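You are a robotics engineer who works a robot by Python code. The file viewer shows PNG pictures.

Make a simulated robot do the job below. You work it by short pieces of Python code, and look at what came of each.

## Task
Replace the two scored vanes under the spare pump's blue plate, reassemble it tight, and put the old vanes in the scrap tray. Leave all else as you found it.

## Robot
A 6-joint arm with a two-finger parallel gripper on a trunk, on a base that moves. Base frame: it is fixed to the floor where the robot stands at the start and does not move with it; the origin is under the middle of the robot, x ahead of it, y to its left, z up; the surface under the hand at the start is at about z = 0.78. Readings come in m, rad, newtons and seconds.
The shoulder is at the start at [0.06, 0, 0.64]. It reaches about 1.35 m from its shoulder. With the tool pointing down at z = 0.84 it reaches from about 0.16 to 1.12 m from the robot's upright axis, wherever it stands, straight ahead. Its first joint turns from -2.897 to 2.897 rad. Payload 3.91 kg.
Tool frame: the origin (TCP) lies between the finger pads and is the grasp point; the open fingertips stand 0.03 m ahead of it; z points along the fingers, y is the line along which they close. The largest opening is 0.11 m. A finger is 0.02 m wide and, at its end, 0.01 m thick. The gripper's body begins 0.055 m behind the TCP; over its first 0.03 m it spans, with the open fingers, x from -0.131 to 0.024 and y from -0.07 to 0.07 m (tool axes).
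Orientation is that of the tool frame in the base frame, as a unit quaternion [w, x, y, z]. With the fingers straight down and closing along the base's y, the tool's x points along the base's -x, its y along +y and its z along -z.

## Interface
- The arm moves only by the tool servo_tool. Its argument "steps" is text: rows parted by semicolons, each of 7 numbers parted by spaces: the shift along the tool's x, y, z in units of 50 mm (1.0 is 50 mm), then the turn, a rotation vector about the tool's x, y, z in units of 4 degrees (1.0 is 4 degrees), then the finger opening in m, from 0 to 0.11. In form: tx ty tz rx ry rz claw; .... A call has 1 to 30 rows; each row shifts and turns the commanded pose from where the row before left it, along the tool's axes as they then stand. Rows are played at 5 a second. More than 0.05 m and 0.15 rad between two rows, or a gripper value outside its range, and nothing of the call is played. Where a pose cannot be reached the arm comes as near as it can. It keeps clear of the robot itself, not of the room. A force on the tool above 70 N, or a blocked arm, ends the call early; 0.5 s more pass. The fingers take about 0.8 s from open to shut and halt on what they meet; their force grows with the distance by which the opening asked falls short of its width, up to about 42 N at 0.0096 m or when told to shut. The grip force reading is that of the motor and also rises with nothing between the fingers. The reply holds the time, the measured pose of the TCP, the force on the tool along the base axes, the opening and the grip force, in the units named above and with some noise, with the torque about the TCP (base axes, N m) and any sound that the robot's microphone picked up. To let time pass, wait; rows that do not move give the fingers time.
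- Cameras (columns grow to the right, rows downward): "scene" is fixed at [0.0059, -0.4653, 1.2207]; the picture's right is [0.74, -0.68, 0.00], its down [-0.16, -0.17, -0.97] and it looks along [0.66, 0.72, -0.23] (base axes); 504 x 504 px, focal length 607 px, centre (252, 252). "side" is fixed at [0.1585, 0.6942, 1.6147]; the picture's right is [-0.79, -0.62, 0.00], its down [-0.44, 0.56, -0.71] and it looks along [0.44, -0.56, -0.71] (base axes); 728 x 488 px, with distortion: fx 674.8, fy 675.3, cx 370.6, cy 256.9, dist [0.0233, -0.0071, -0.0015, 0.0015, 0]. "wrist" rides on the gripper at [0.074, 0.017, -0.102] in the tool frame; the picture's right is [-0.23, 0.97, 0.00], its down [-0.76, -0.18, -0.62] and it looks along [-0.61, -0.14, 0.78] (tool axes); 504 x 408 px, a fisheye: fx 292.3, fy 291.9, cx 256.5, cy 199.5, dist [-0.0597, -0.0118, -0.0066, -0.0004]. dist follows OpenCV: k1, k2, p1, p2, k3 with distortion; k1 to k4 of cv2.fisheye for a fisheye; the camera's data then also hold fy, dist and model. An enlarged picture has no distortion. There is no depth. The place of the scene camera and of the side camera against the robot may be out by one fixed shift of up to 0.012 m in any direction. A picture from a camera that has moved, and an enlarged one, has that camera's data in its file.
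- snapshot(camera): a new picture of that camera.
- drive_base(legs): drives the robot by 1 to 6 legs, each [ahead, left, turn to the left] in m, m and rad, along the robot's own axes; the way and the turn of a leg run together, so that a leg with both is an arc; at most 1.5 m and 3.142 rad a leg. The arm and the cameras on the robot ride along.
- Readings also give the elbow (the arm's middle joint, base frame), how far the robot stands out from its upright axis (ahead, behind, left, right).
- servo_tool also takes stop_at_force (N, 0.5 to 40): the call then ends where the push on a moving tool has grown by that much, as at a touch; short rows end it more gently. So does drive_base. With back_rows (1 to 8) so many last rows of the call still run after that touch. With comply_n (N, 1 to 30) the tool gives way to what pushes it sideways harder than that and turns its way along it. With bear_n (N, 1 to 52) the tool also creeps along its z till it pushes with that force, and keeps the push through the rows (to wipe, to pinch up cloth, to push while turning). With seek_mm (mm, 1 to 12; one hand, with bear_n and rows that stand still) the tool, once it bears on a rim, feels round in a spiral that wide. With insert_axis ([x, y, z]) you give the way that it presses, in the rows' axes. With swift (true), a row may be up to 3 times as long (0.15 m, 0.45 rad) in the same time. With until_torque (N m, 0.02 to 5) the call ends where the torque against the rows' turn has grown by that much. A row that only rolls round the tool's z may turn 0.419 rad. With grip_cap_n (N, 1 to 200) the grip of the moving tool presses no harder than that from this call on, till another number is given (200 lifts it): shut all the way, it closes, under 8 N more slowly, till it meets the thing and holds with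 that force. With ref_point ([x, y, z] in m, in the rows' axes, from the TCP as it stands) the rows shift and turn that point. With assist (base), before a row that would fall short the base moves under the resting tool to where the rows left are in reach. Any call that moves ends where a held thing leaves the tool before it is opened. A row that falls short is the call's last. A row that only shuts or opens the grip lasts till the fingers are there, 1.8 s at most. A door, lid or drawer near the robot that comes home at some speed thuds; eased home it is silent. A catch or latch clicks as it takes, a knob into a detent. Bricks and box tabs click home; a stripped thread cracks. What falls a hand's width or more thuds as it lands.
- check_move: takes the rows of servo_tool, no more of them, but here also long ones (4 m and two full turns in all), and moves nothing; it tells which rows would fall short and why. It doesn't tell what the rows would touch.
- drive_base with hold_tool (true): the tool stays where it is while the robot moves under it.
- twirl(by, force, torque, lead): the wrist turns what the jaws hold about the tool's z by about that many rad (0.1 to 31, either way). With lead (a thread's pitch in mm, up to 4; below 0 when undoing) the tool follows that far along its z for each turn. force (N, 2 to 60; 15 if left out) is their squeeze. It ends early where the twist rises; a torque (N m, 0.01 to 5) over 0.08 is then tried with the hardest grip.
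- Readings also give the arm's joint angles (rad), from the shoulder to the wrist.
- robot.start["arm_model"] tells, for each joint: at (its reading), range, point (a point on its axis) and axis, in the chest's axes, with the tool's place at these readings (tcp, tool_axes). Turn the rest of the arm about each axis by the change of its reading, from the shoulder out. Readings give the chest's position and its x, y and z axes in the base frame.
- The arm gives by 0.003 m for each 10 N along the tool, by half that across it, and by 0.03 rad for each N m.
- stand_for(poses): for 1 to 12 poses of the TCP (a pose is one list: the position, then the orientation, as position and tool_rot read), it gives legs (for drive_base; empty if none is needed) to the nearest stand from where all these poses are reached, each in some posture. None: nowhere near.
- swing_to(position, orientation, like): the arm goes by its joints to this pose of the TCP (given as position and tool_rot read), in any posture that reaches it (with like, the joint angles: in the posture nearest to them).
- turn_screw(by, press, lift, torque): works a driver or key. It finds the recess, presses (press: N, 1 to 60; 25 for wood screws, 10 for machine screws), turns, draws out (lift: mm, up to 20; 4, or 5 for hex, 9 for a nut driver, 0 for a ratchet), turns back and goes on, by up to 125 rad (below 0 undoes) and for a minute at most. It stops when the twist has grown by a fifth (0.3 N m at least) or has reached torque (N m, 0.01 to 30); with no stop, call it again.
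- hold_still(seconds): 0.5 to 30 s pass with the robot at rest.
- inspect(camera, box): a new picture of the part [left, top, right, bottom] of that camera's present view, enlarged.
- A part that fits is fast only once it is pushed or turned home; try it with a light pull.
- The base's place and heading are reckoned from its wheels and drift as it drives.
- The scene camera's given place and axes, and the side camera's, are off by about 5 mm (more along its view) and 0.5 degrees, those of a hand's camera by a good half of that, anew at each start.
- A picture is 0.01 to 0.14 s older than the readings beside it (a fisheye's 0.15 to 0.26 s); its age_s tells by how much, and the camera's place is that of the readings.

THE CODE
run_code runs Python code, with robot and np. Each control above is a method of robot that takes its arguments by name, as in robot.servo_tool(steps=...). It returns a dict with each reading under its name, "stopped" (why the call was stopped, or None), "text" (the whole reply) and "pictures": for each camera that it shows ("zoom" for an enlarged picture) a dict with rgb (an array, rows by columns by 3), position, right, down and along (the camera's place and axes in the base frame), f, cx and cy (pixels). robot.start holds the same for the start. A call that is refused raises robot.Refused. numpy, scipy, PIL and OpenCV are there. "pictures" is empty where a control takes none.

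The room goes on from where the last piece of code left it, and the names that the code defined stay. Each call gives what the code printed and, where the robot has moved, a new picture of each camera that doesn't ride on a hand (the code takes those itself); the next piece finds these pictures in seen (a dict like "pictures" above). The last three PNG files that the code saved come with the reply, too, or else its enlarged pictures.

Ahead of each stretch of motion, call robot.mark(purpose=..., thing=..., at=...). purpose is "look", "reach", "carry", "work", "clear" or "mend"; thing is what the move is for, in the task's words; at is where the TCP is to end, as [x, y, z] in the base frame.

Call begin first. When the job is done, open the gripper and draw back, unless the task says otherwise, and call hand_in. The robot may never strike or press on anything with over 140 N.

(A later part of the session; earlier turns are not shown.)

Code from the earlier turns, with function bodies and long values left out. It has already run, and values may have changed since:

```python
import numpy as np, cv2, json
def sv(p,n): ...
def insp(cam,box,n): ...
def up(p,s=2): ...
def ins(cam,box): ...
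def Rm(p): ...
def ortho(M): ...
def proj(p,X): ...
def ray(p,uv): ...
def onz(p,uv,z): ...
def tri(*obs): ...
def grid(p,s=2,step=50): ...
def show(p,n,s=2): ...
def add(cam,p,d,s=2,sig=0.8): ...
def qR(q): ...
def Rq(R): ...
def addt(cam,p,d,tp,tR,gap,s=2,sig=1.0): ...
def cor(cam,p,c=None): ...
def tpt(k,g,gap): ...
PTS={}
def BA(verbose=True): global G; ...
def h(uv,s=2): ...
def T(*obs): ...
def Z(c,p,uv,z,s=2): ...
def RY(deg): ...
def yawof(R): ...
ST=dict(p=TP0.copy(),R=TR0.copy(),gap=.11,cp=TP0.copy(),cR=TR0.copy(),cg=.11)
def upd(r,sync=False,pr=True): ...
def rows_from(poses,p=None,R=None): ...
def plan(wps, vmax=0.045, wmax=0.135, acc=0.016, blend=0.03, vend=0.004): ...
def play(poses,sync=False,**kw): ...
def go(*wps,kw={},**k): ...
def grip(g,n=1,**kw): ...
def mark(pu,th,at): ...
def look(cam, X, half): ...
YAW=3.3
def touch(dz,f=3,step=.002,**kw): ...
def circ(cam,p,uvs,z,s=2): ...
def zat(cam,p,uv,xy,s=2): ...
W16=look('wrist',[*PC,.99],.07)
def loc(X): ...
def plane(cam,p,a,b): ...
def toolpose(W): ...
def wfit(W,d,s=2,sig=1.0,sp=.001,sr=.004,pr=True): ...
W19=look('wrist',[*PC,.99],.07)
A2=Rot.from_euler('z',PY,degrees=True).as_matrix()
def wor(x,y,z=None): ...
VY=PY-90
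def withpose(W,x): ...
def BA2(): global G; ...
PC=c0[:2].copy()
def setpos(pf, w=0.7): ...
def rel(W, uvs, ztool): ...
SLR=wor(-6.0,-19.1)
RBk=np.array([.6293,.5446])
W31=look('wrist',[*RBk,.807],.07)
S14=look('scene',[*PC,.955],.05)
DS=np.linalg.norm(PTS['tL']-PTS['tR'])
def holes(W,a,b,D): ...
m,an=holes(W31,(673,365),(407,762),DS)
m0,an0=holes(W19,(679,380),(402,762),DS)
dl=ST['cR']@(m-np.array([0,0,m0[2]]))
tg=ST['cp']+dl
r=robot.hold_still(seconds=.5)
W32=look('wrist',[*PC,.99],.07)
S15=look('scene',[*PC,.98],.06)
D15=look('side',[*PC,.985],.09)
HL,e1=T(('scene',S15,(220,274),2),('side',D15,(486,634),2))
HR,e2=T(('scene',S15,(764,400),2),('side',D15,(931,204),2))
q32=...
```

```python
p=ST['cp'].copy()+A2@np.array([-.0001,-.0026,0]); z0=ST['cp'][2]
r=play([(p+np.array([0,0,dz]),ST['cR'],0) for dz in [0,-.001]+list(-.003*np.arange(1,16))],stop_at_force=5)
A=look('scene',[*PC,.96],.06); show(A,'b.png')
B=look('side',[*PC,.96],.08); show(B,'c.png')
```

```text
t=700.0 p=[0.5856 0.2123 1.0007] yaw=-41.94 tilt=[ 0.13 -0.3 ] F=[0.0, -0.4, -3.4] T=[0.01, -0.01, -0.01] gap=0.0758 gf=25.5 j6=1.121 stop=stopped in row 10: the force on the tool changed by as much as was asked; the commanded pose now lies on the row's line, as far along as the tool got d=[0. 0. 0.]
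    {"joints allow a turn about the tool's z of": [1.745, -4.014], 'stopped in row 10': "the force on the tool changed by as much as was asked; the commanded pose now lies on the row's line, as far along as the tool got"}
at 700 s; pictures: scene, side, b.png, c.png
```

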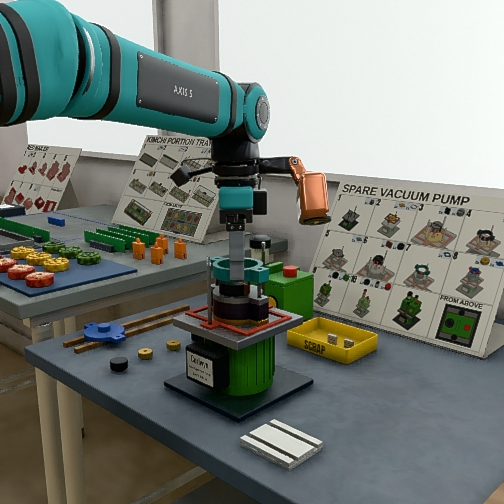

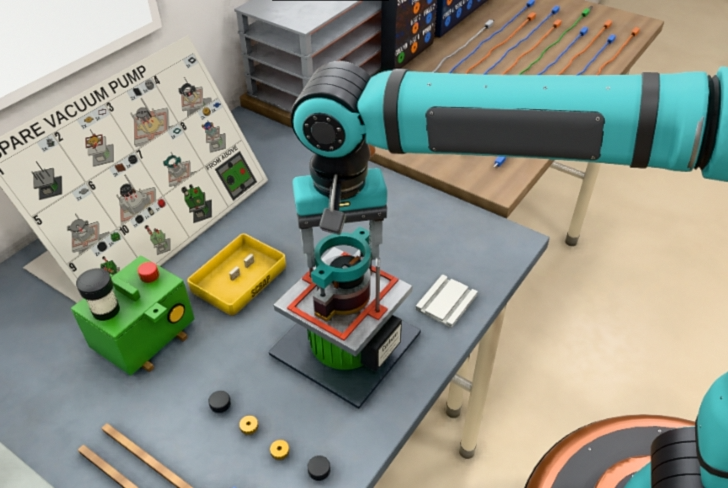

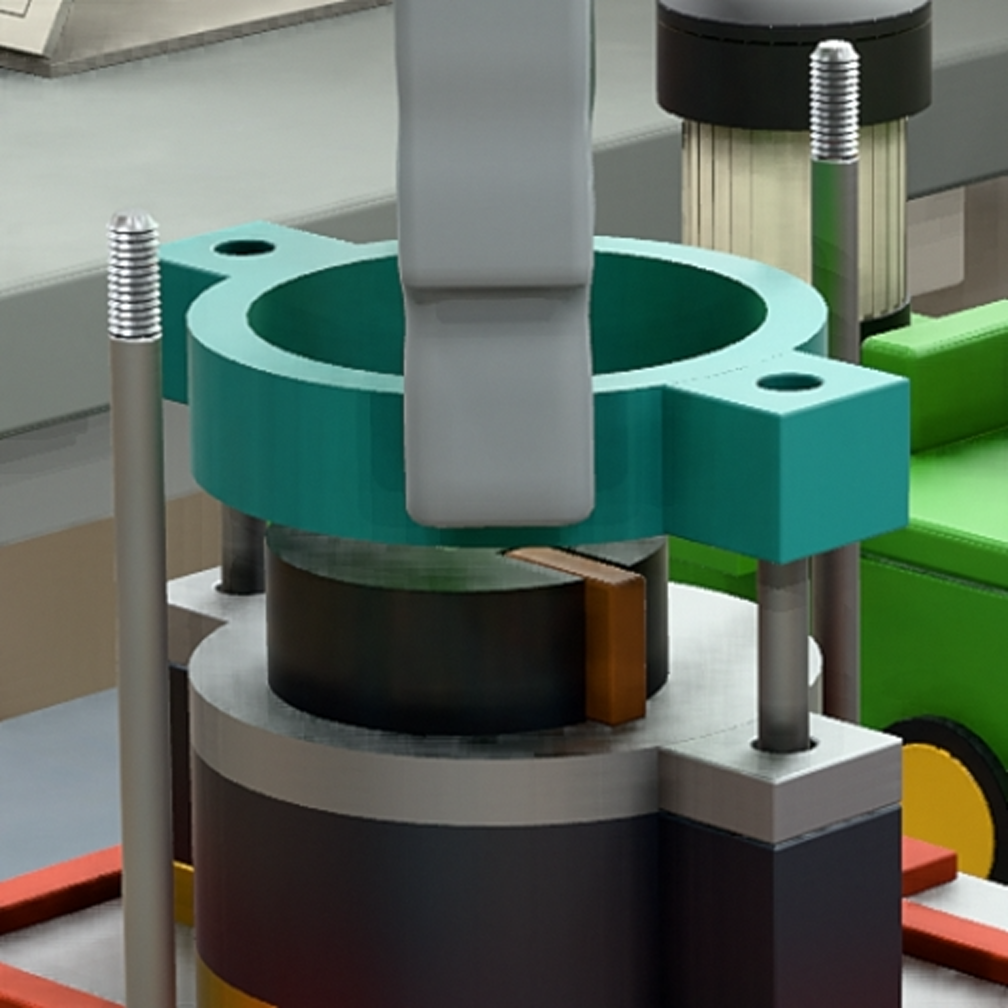

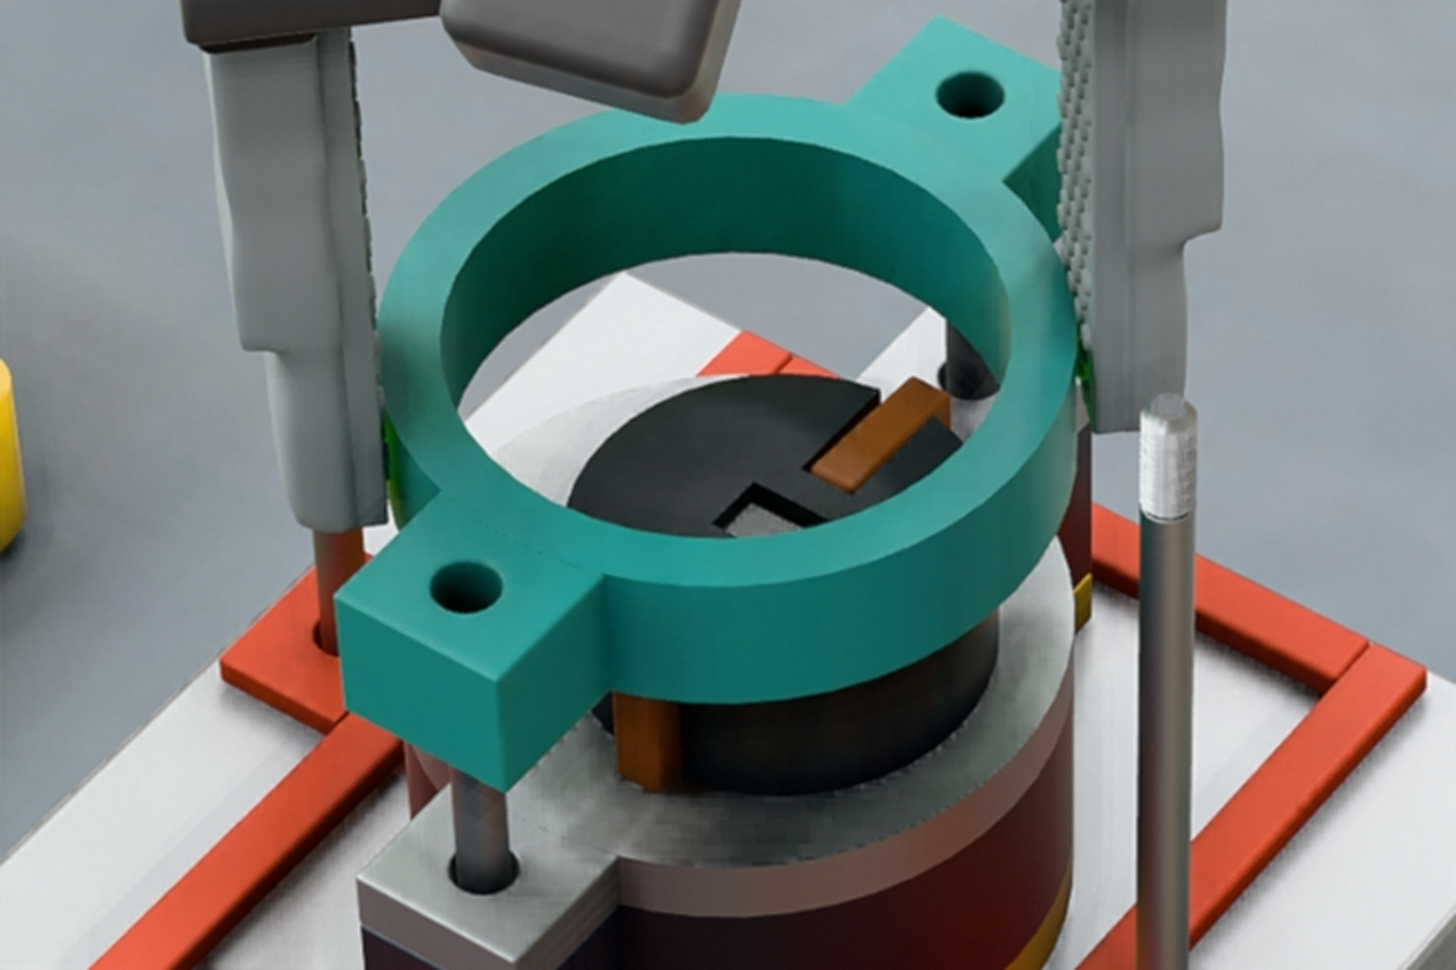

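```python
HL,e1=T(('scene',A,(244,247),2),('side',B,(466,587),2)); HR,e2=T(('scene',A,(790,382),2),('side',B,(970,95),2))
print(loc(HL),loc(HR)); m=(loc(HL)+loc(HR))/2
dl=A2@np.array([(-.3-m[0])/1000,(0-m[1])/1000,0]); print(dl)
p=ST['cp'].copy()+dl; n=int(np.ceil((m[2]/1000-.958+.003)/.003))
r=play([(p+np.array([0,0,dz]),ST['cR'],0) for dz in [-.001]+list(-.001-.003*np.arange(1,n+1))],stop_at_force=7)
A=look('scene',[*PC,.96],.06); show(A,'b.png')
B=look('side',[*PC,.96],.08); show(B,'c.png')
```

```text
[  0.4  45.2 983.1] [  0.4 -46.5 983. ]
[-0.0007  0.0006  0.    ]
t=703.0 p=[0.5848 0.214  0.9748] yaw=-41.94 tilt=[ 0.24 -0.34] F=[-0.4, 0.6, -2.1] T=[0.02, 0.0, 0.0] gap=0.0758 gf=25.3 j6=1.122 stop=stopped in row 11: the force on the tool changed by as much as was asked; the commanded pose now lies on the row's line, as far along as the tool got d=[0. 0. 0.]
    {"joints allow a turn about the tool's z of": [1.745, -4.014], 'stopped in row 11': "the force on the tool changed by as much as was asked; the commanded pose now lies on the row's line, as far along as the tool got"}
at 703 s; pictures: scene, side, b.png, c.png
```

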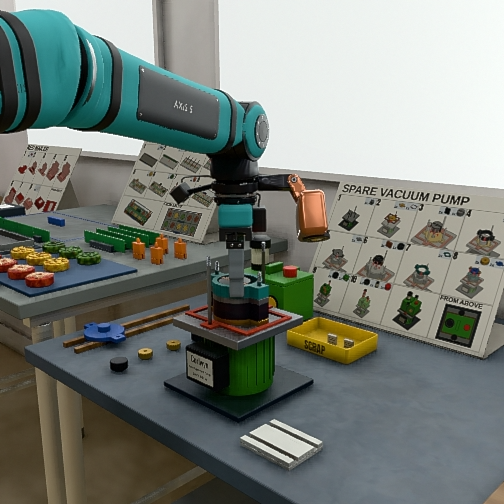

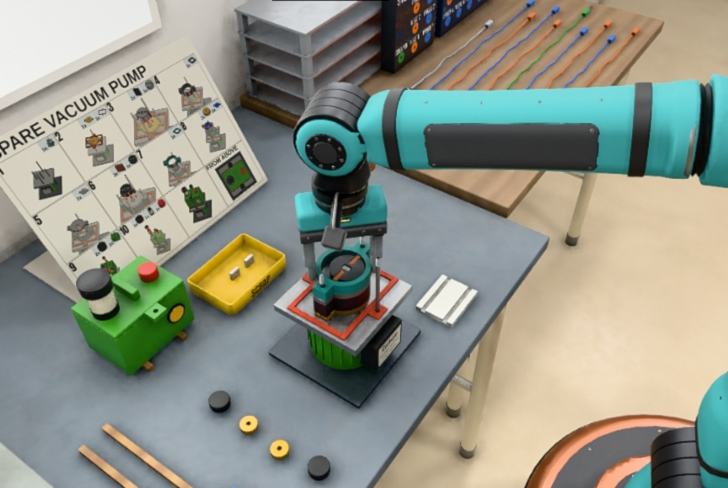

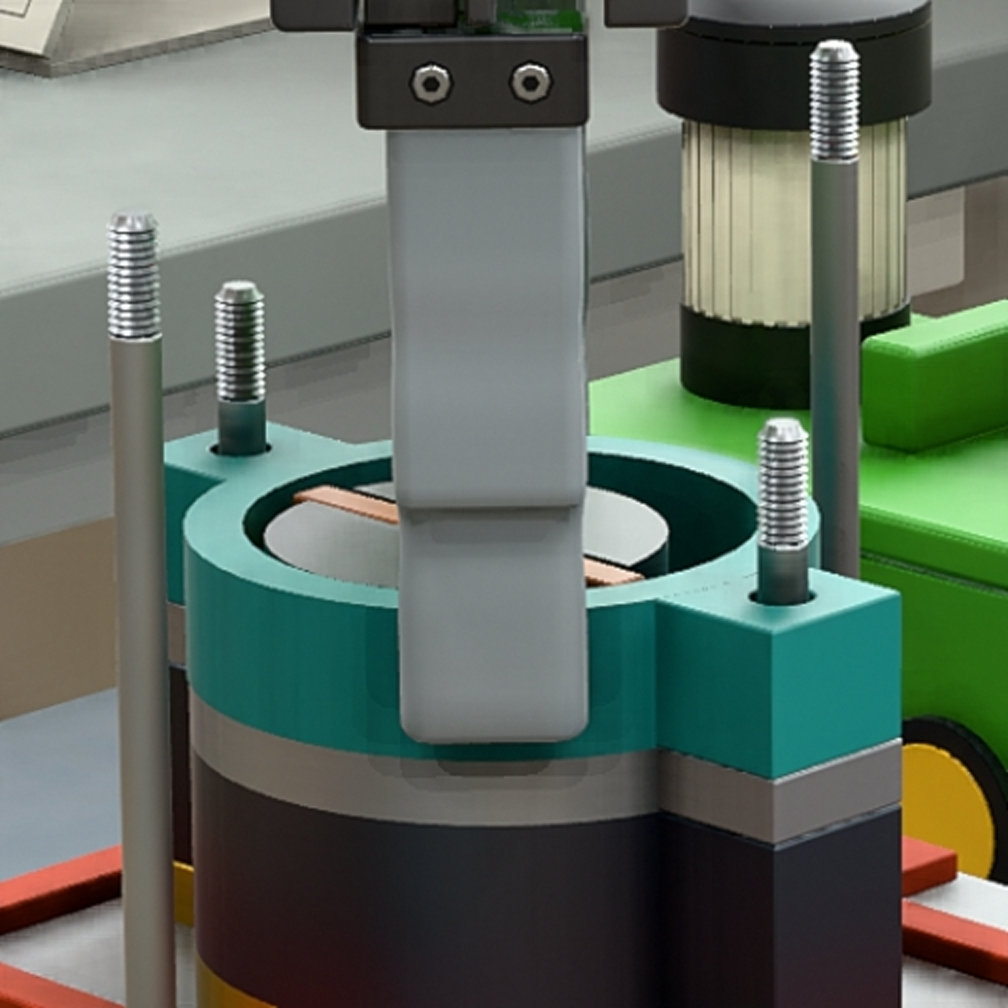

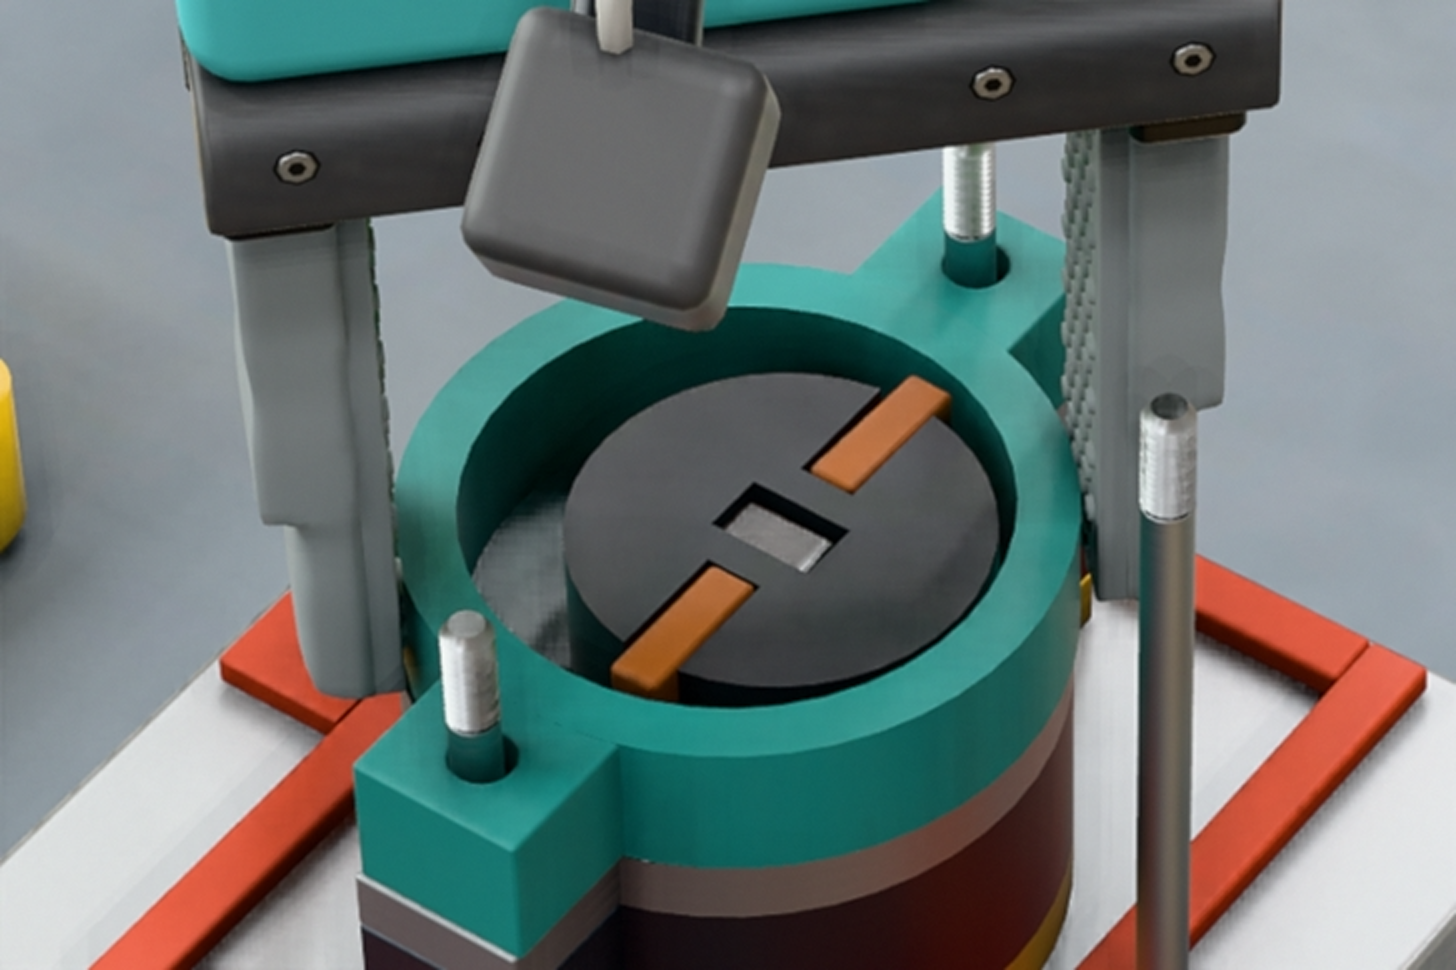

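```python
mark('clear','teal ring',[*PC,1.03])
r=grip(.087)
ST['cp']=np.array([.5856,.2142,.975])
PBk=np.array([.5313,.5394])
mark('reach','blue plate',[*PBk,.828])
r=go(([*PC,1.06],-42),([.56,.39,1.06],-20,.06),([*PBk,.94],YAW,.036),([*PBk,.855],YAW,.036),blend=.03)
r=robot.hold_still(seconds=.5); upd(r)
W33=look('wrist',[*PBk,.80],.07); show(W33,'a.png')
```

```text
t=703.5 p=[0.5851 0.2139 0.9747] yaw=-41.94 tilt=[ 0.13 -0.3 ] F=[0.1, 0.0, 0.2] T=[-0.01, 0.01, 0.02] gap=0.0865 gf=0.1 j6=1.122 stop=None d=[ 0.3 -0.1 -0.1]
    {'mean force': [-0.22, 0.33, -0.93], "joints allow a turn about the tool's z of": [1.745, -4.014]}
t=707.2 p=[0.5312 0.5389 0.8571] yaw=2.98 tilt=[-0.12  0.34] F=[0.0, -0.1, -0.5] T=[0.0, 0.0, 0.01] gap=0.0357 gf=0.0 j6=0.798 stop=None d=[-0.1 -0.5  2.1]
    {"joints allow a turn about the tool's z of": [2.094, -3.665]}
t=707.7 p=[0.5314 0.54   0.8558] yaw=2.98 tilt=[-0.12  0.34] F=[-0.6, -0.4, 0.4] T=[0.01, -0.02, 0.04] gap=0.0357 gf=0.0 j6=0.798 stop=None d=[0.1 0.6 0.8]
    {'mean force': [-0.06, 0.1, -0.11]}
at 708 s; pictures: scene, side, a.png
```

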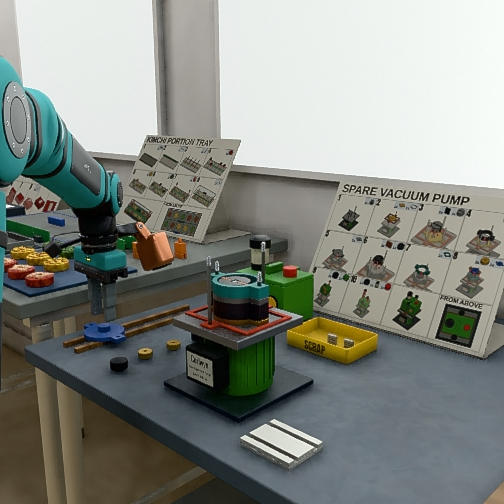

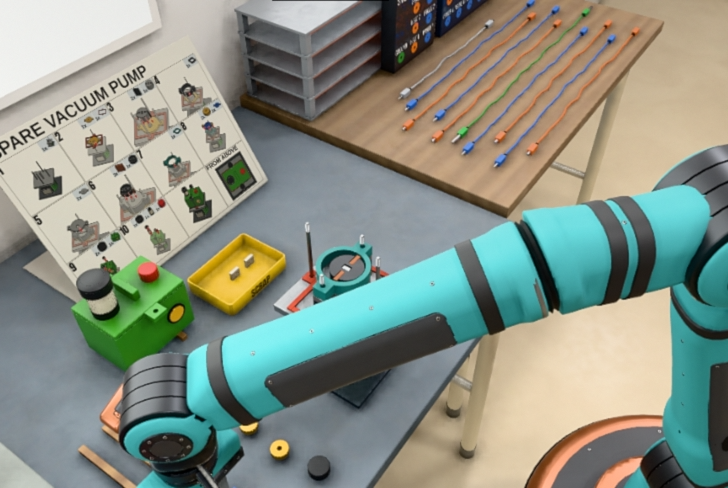

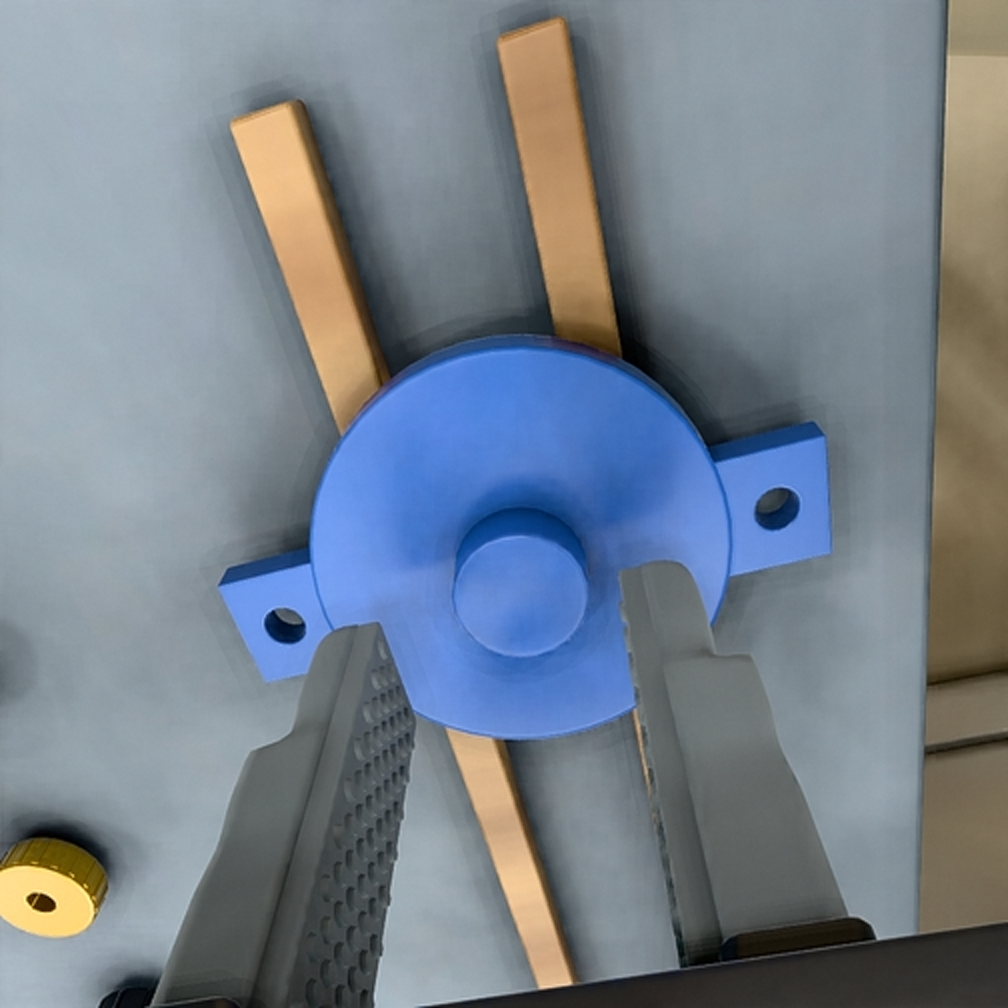

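```python
m,an=holes(W33,(777,508),(285,625),DS); print(m,an)
m0,an0=holes(W16,(773,505),(284,612),DS); print('as carried',m0,an0)
dl=ST['cR']@(m-np.array([0,0,m0[2]])); print(dl)
assert np.abs(dl[:2]).max()<.004
tg=ST['cp']+dl
r=go((tg,YAW,.034))
r=grip(0.0,grip_cap_n=200)
assert .021<r['finger_gap']<.025
mark('carry','blue plate back onto the studs',[*PC,.996])
r=go(([*tg[:2],.93],YAW),([.56,.40,1.055],YAW),([*PC,1.065],YAW),([*PC,1.021],YAW),blend=.03,vmax=.04)
r=robot.hold_still(seconds=.5); upd(r)
W34=look('wrist',[*PC,.99],.07); show(W34,'a.png')
S16=look('scene',[*PC,.98],.06); show(S16,'b.png')
D16=look('side',[*PC,.985],.09); show(D16,'c.png')
```

```text
[-0.0003  0.0012  0.0582] 1.4281032668332212
as carried [-0.0004 -0.0001  0.0307] 1.1347943257875863
[ 0.0002  0.0012 -0.0275]
t=708.6 p=[0.5322 0.5403 0.8279] yaw=2.98 tilt=[-0.23  0.22] F=[0.4, -0.8, 0.9] T=[-0.06, 0.01, 0.0] gap=0.0348 gf=0.1 j6=0.799 stop=None d=[ 0.7 -0.3  0.4]
    {"joints allow a turn about the tool's z of": [2.094, -3.665]}
t=709.2 p=[0.5322 0.5403 0.828 ] yaw=2.98 tilt=[-0.23  0.22] F=[-0.9, 0.3, 1.5] T=[0.0, 0.02, -0.03] gap=0.0226 gf=41.7 j6=0.799 stop=None d=[ 0.7 -0.3  0.5]
    {'mean force': [-0.39, -0.43, 1.47], "joints allow a turn about the tool's z of": [2.094, -3.665]}
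t=712.9 p=[0.5877 0.2128 1.0197] yaw=3.09 tilt=[-0.35  0.22] F=[0.4, 0.3, -1.5] T=[-0.02, -0.02, -0.01] gap=0.0226 gf=42.6 j6=0.332 stop=None d=[ 1.3 -1.6 -1.3]
    {"joints allow a turn about the tool's z of": [2.618, -3.316]}
t=713.4 p=[0.5878 0.2128 1.0196] yaw=3.09 tilt=[-0.35  0.22] F=[-0.8, -0.8, -0.5] T=[-0.01, -0.02, 0.01] gap=0.0226 gf=42.2 j6=0.332 stop=None d=[ 1.4 -1.6 -1.4]
    {'mean force': [-0.1, 0.34, -1.3]}
at 713 s; pictures: scene, side, a.png, b.png, c.png
```

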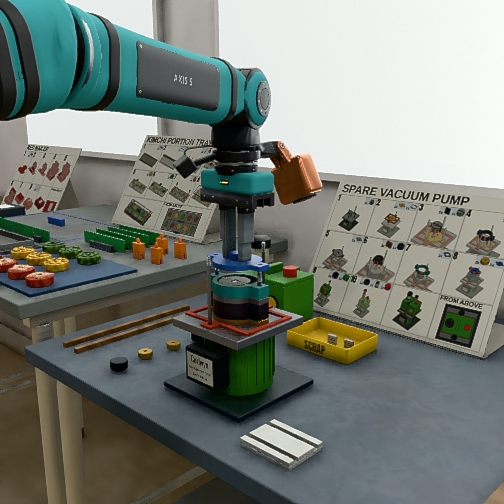

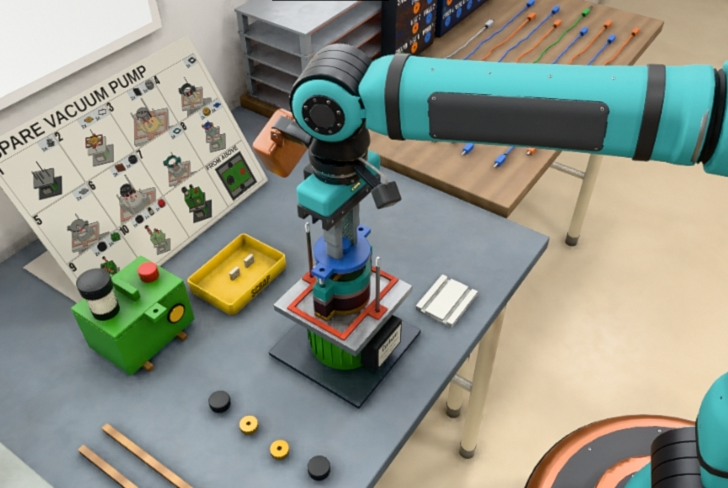

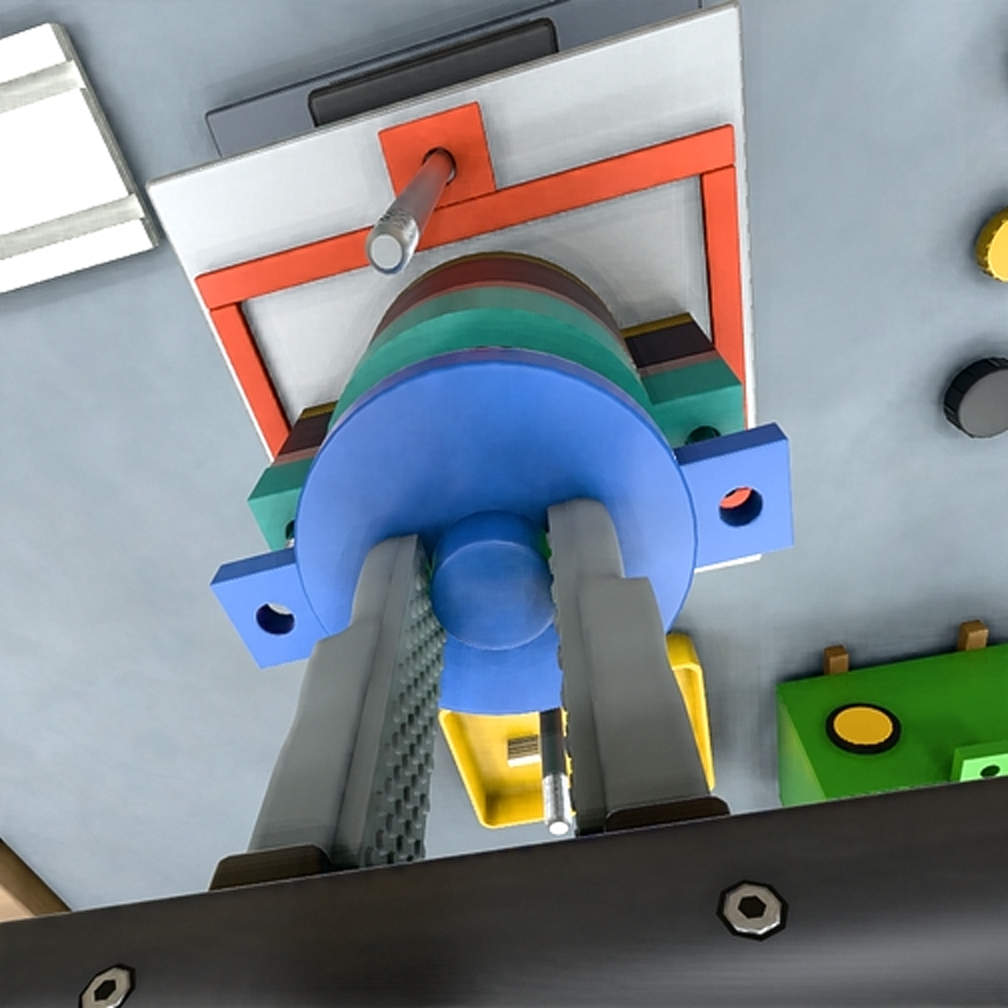

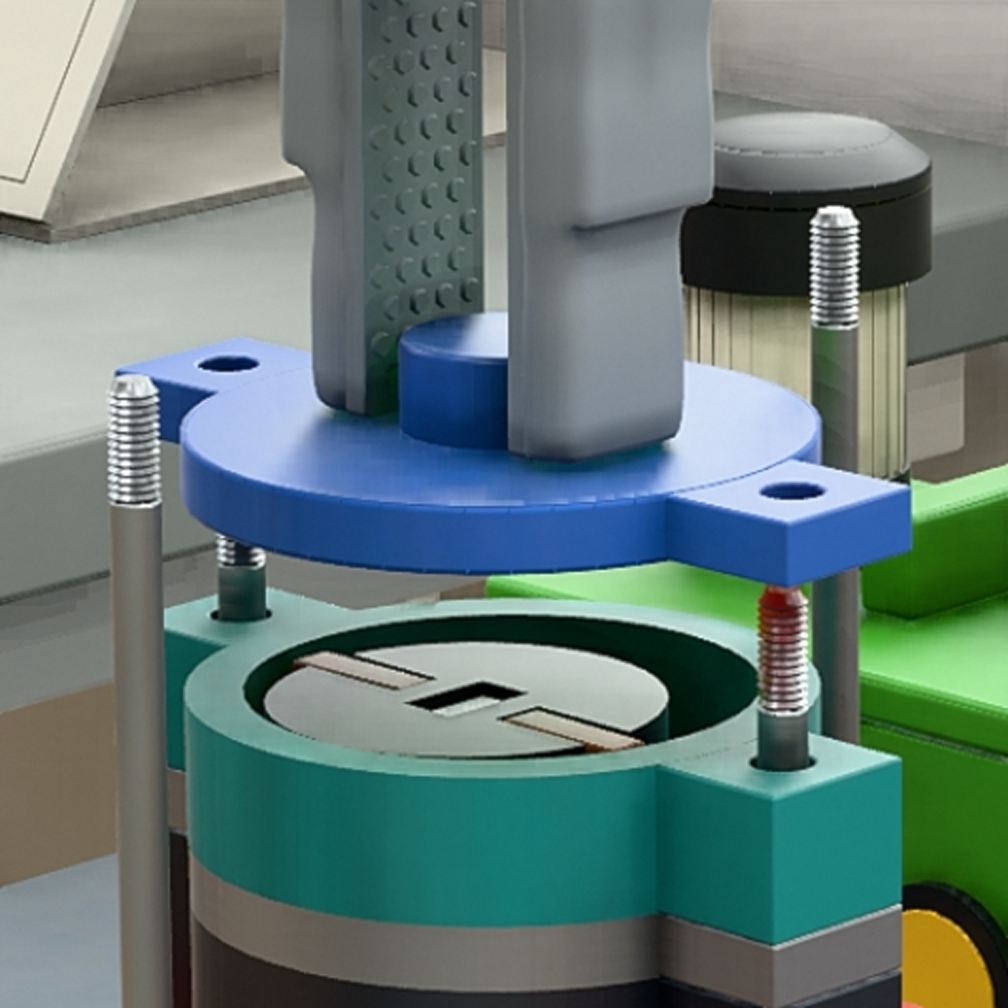

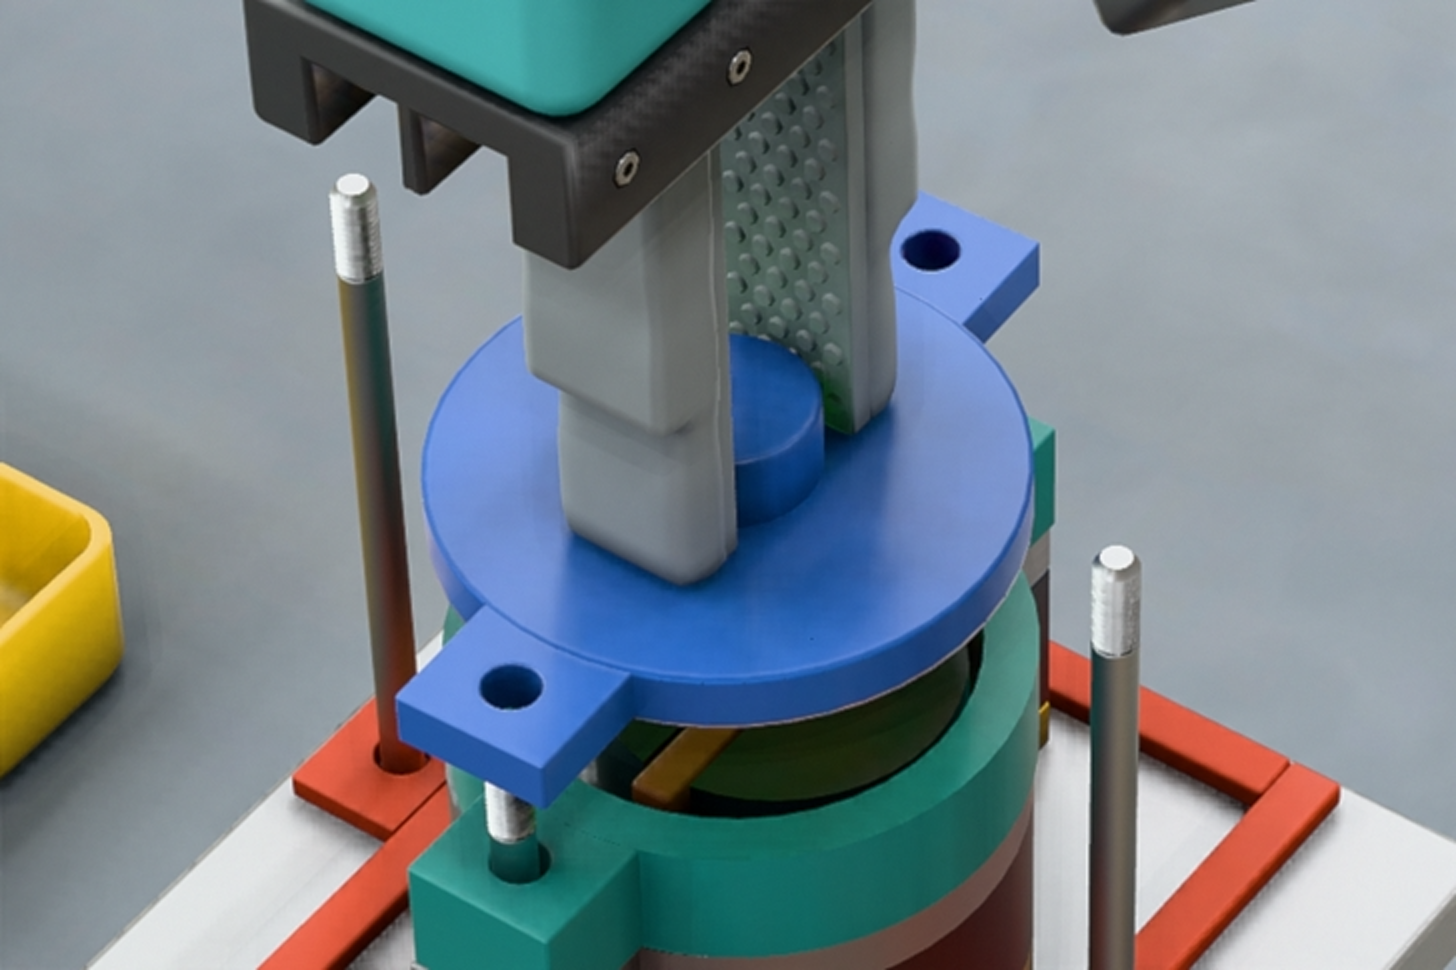

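```python
HL,e1=T(('scene',S16,(228,364),2),('side',D16,(511,686),2)); HR,e2=T(('scene',S16,(793,491),2),('side',D16,(930,249),2))
a,b=loc(HL),loc(HR); print(a,e1,b,e2); m=(a+b)/2; dy=np.degrees(np.arctan2(-(a[0]-b[0]),a[1]-b[1])); print(m,dy)
dl=A2@np.array([-m[0]/1000,-m[1]/1000,0])*.9
assert np.abs(dl).max()<.003 and abs(dy)<3
p=ST['cp'].copy()+dl; Rn=RY(YAW-dy); n=int(np.ceil((m[2]/1000-.966+.003)/.003))
r=play([(p+np.array([0,0,dz]),Rn,0) for dz in [0,-.001]+list(-.001-.003*np.arange(1,n+1))],stop_at_force=7)
A=look('scene',[*PC,.96],.06); show(A,'b.png')
B=look('side',[*PC,.96],.08); show(B,'c.png')
```

```text
[ -1.4  45.9 989.5] [0.1, 0.1] [  1.8 -45.7 989.4] [0.1, 0.1]
[  0.2    0.1  989.45] 2.0007856166685785
t=716.5 p=[0.5881 0.2122 0.9958] yaw=1.26 tilt=[-0.23  0.11] F=[0.1, 0.8, -1.2] T=[0.0, 0.01, 0.02] gap=0.0226 gf=42.5 j6=0.361 stop=stopped in row 11: the force on the tool changed by as much as was asked; the commanded pose now lies on the row's line, as far along as the tool got d=[0. 0. 0.]
    {"joints allow a turn about the tool's z of": [2.618, -3.316], 'stopped in row 11': "the force on the tool changed by as much as was asked; the commanded pose now lies on the row's line, as far along as the tool got"}
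at 716 s; pictures: scene, side, b.png, c.png
```

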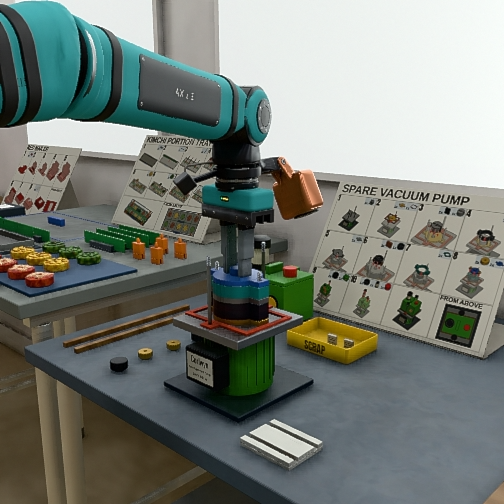

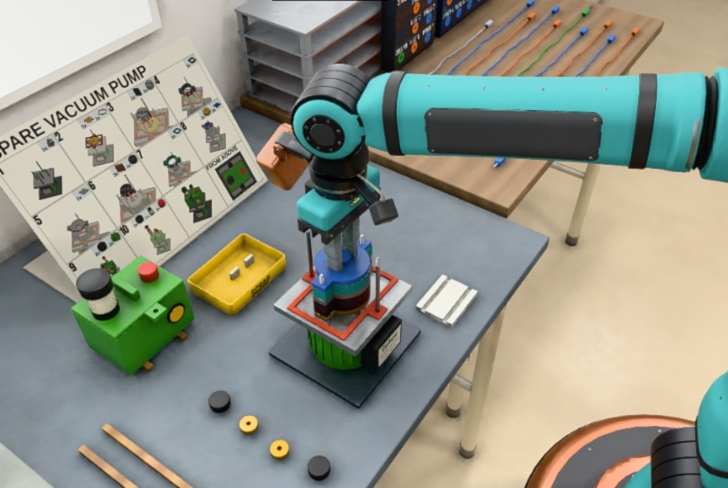

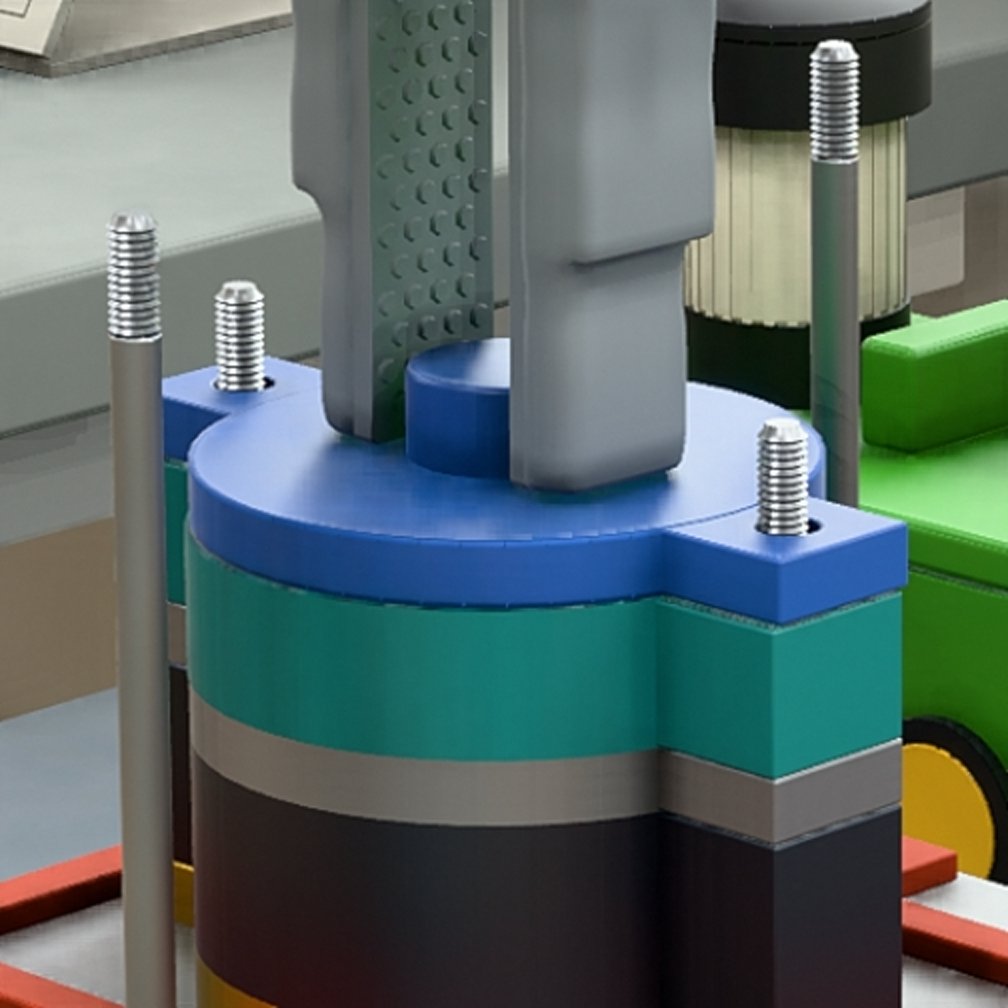

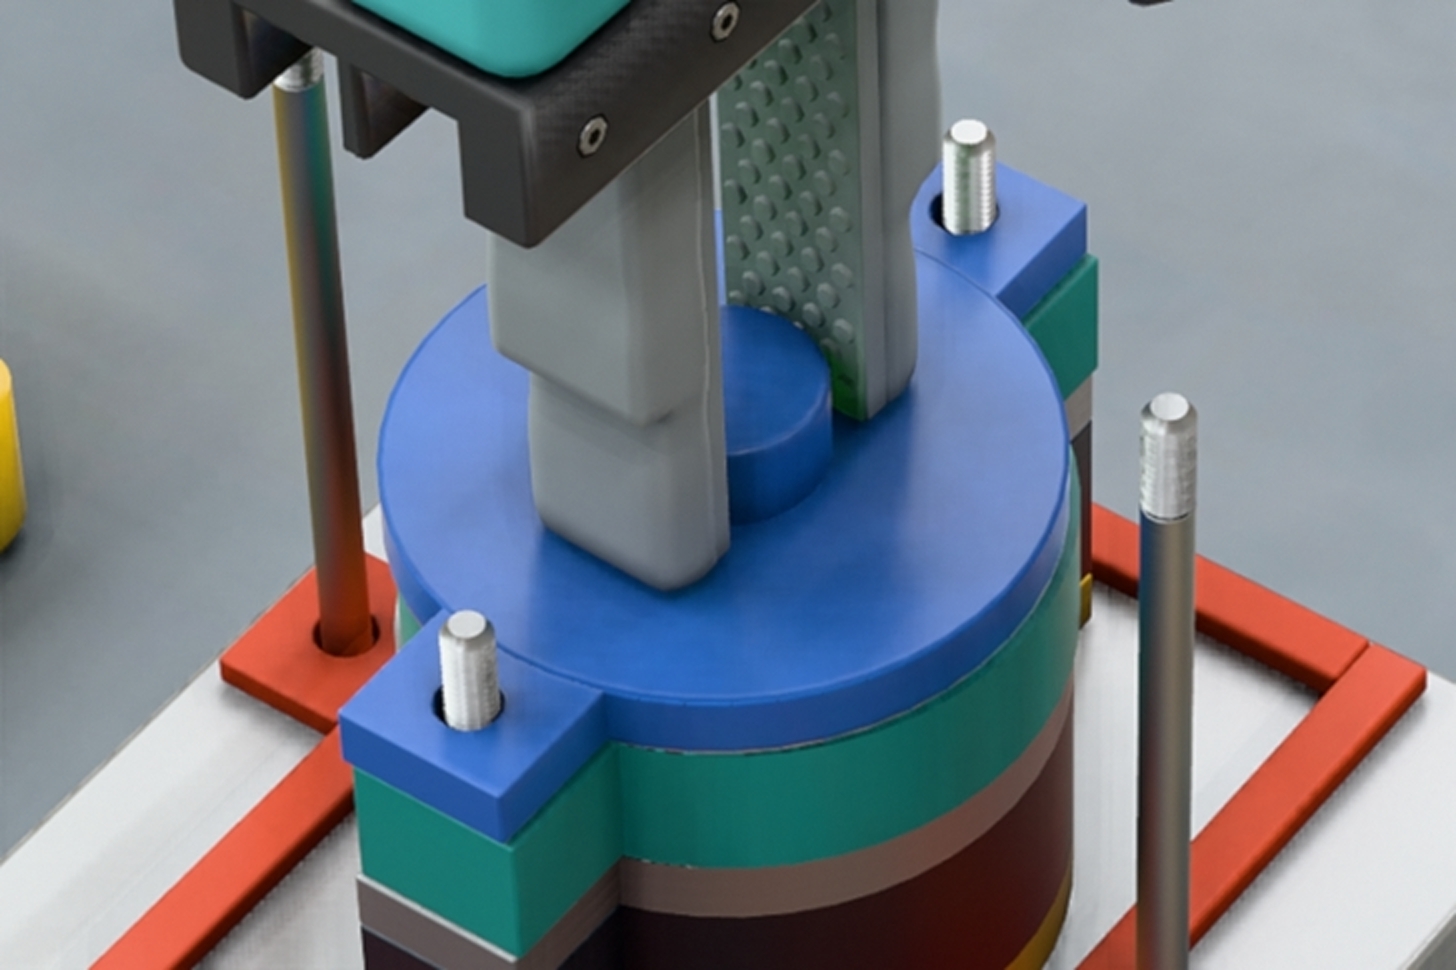

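```python
mark('clear','blue plate',[*PC,1.04])
r=grip(.034)
ST['cp']=np.array([.5873,.2138,.9965])
B1k=np.array([.6002,.411])
mark('reach','left brass nut',[*B1k,.814])
r=go(([*PC,1.055],5),([.597,.37,1.05],55),([*B1k,.93],93,.037),([*B1k,.835],93,.037),blend=.03)
r=robot.hold_still(seconds=.5); upd(r)
W35=look('wrist',[*B1k,.793],.035); show(W35,'a.png')
S17=look('scene',[*PC,.96],.06); show(S17,'b.png')
```

```text
t=717.0 p=[0.5882 0.2119 0.9958] yaw=1.26 tilt=[-0.12  0.46] F=[-0.3, -0.1, -0.1] T=[0.05, 0.03, -0.02] gap=0.0337 gf=0.1 j6=0.36 stop=None d=[ 0.1 -0.3  0. ]
    {'mean force': [-0.45, -0.08, -0.69], "joints allow a turn about the tool's z of": [2.618, -3.316]}
t=721.3 p=[0.6012 0.4103 0.8338] yaw=92.75 tilt=[ 0.   -0.16] F=[-0.8, 0.1, -0.3] T=[-0.02, 0.0, 0.02] gap=0.0367 gf=0.1 j6=-0.965 stop=None d=[ 1.  -0.7 -1.2]
    {"joints allow a turn about the tool's z of": [3.84, -1.92]}
t=721.8 p=[0.6012 0.4102 0.8337] yaw=92.75 tilt=[ 0.08 -0.08] F=[-0.7, 0.2, 0.5] T=[0.01, 0.01, 0.03] gap=0.0367 gf=0.0 j6=-0.965 stop=None d=[ 1.  -0.8 -1.3]
    {'mean force': [0.18, 0.04, -0.1]}
at 722 s; pictures: scene, side, a.png, b.png
```

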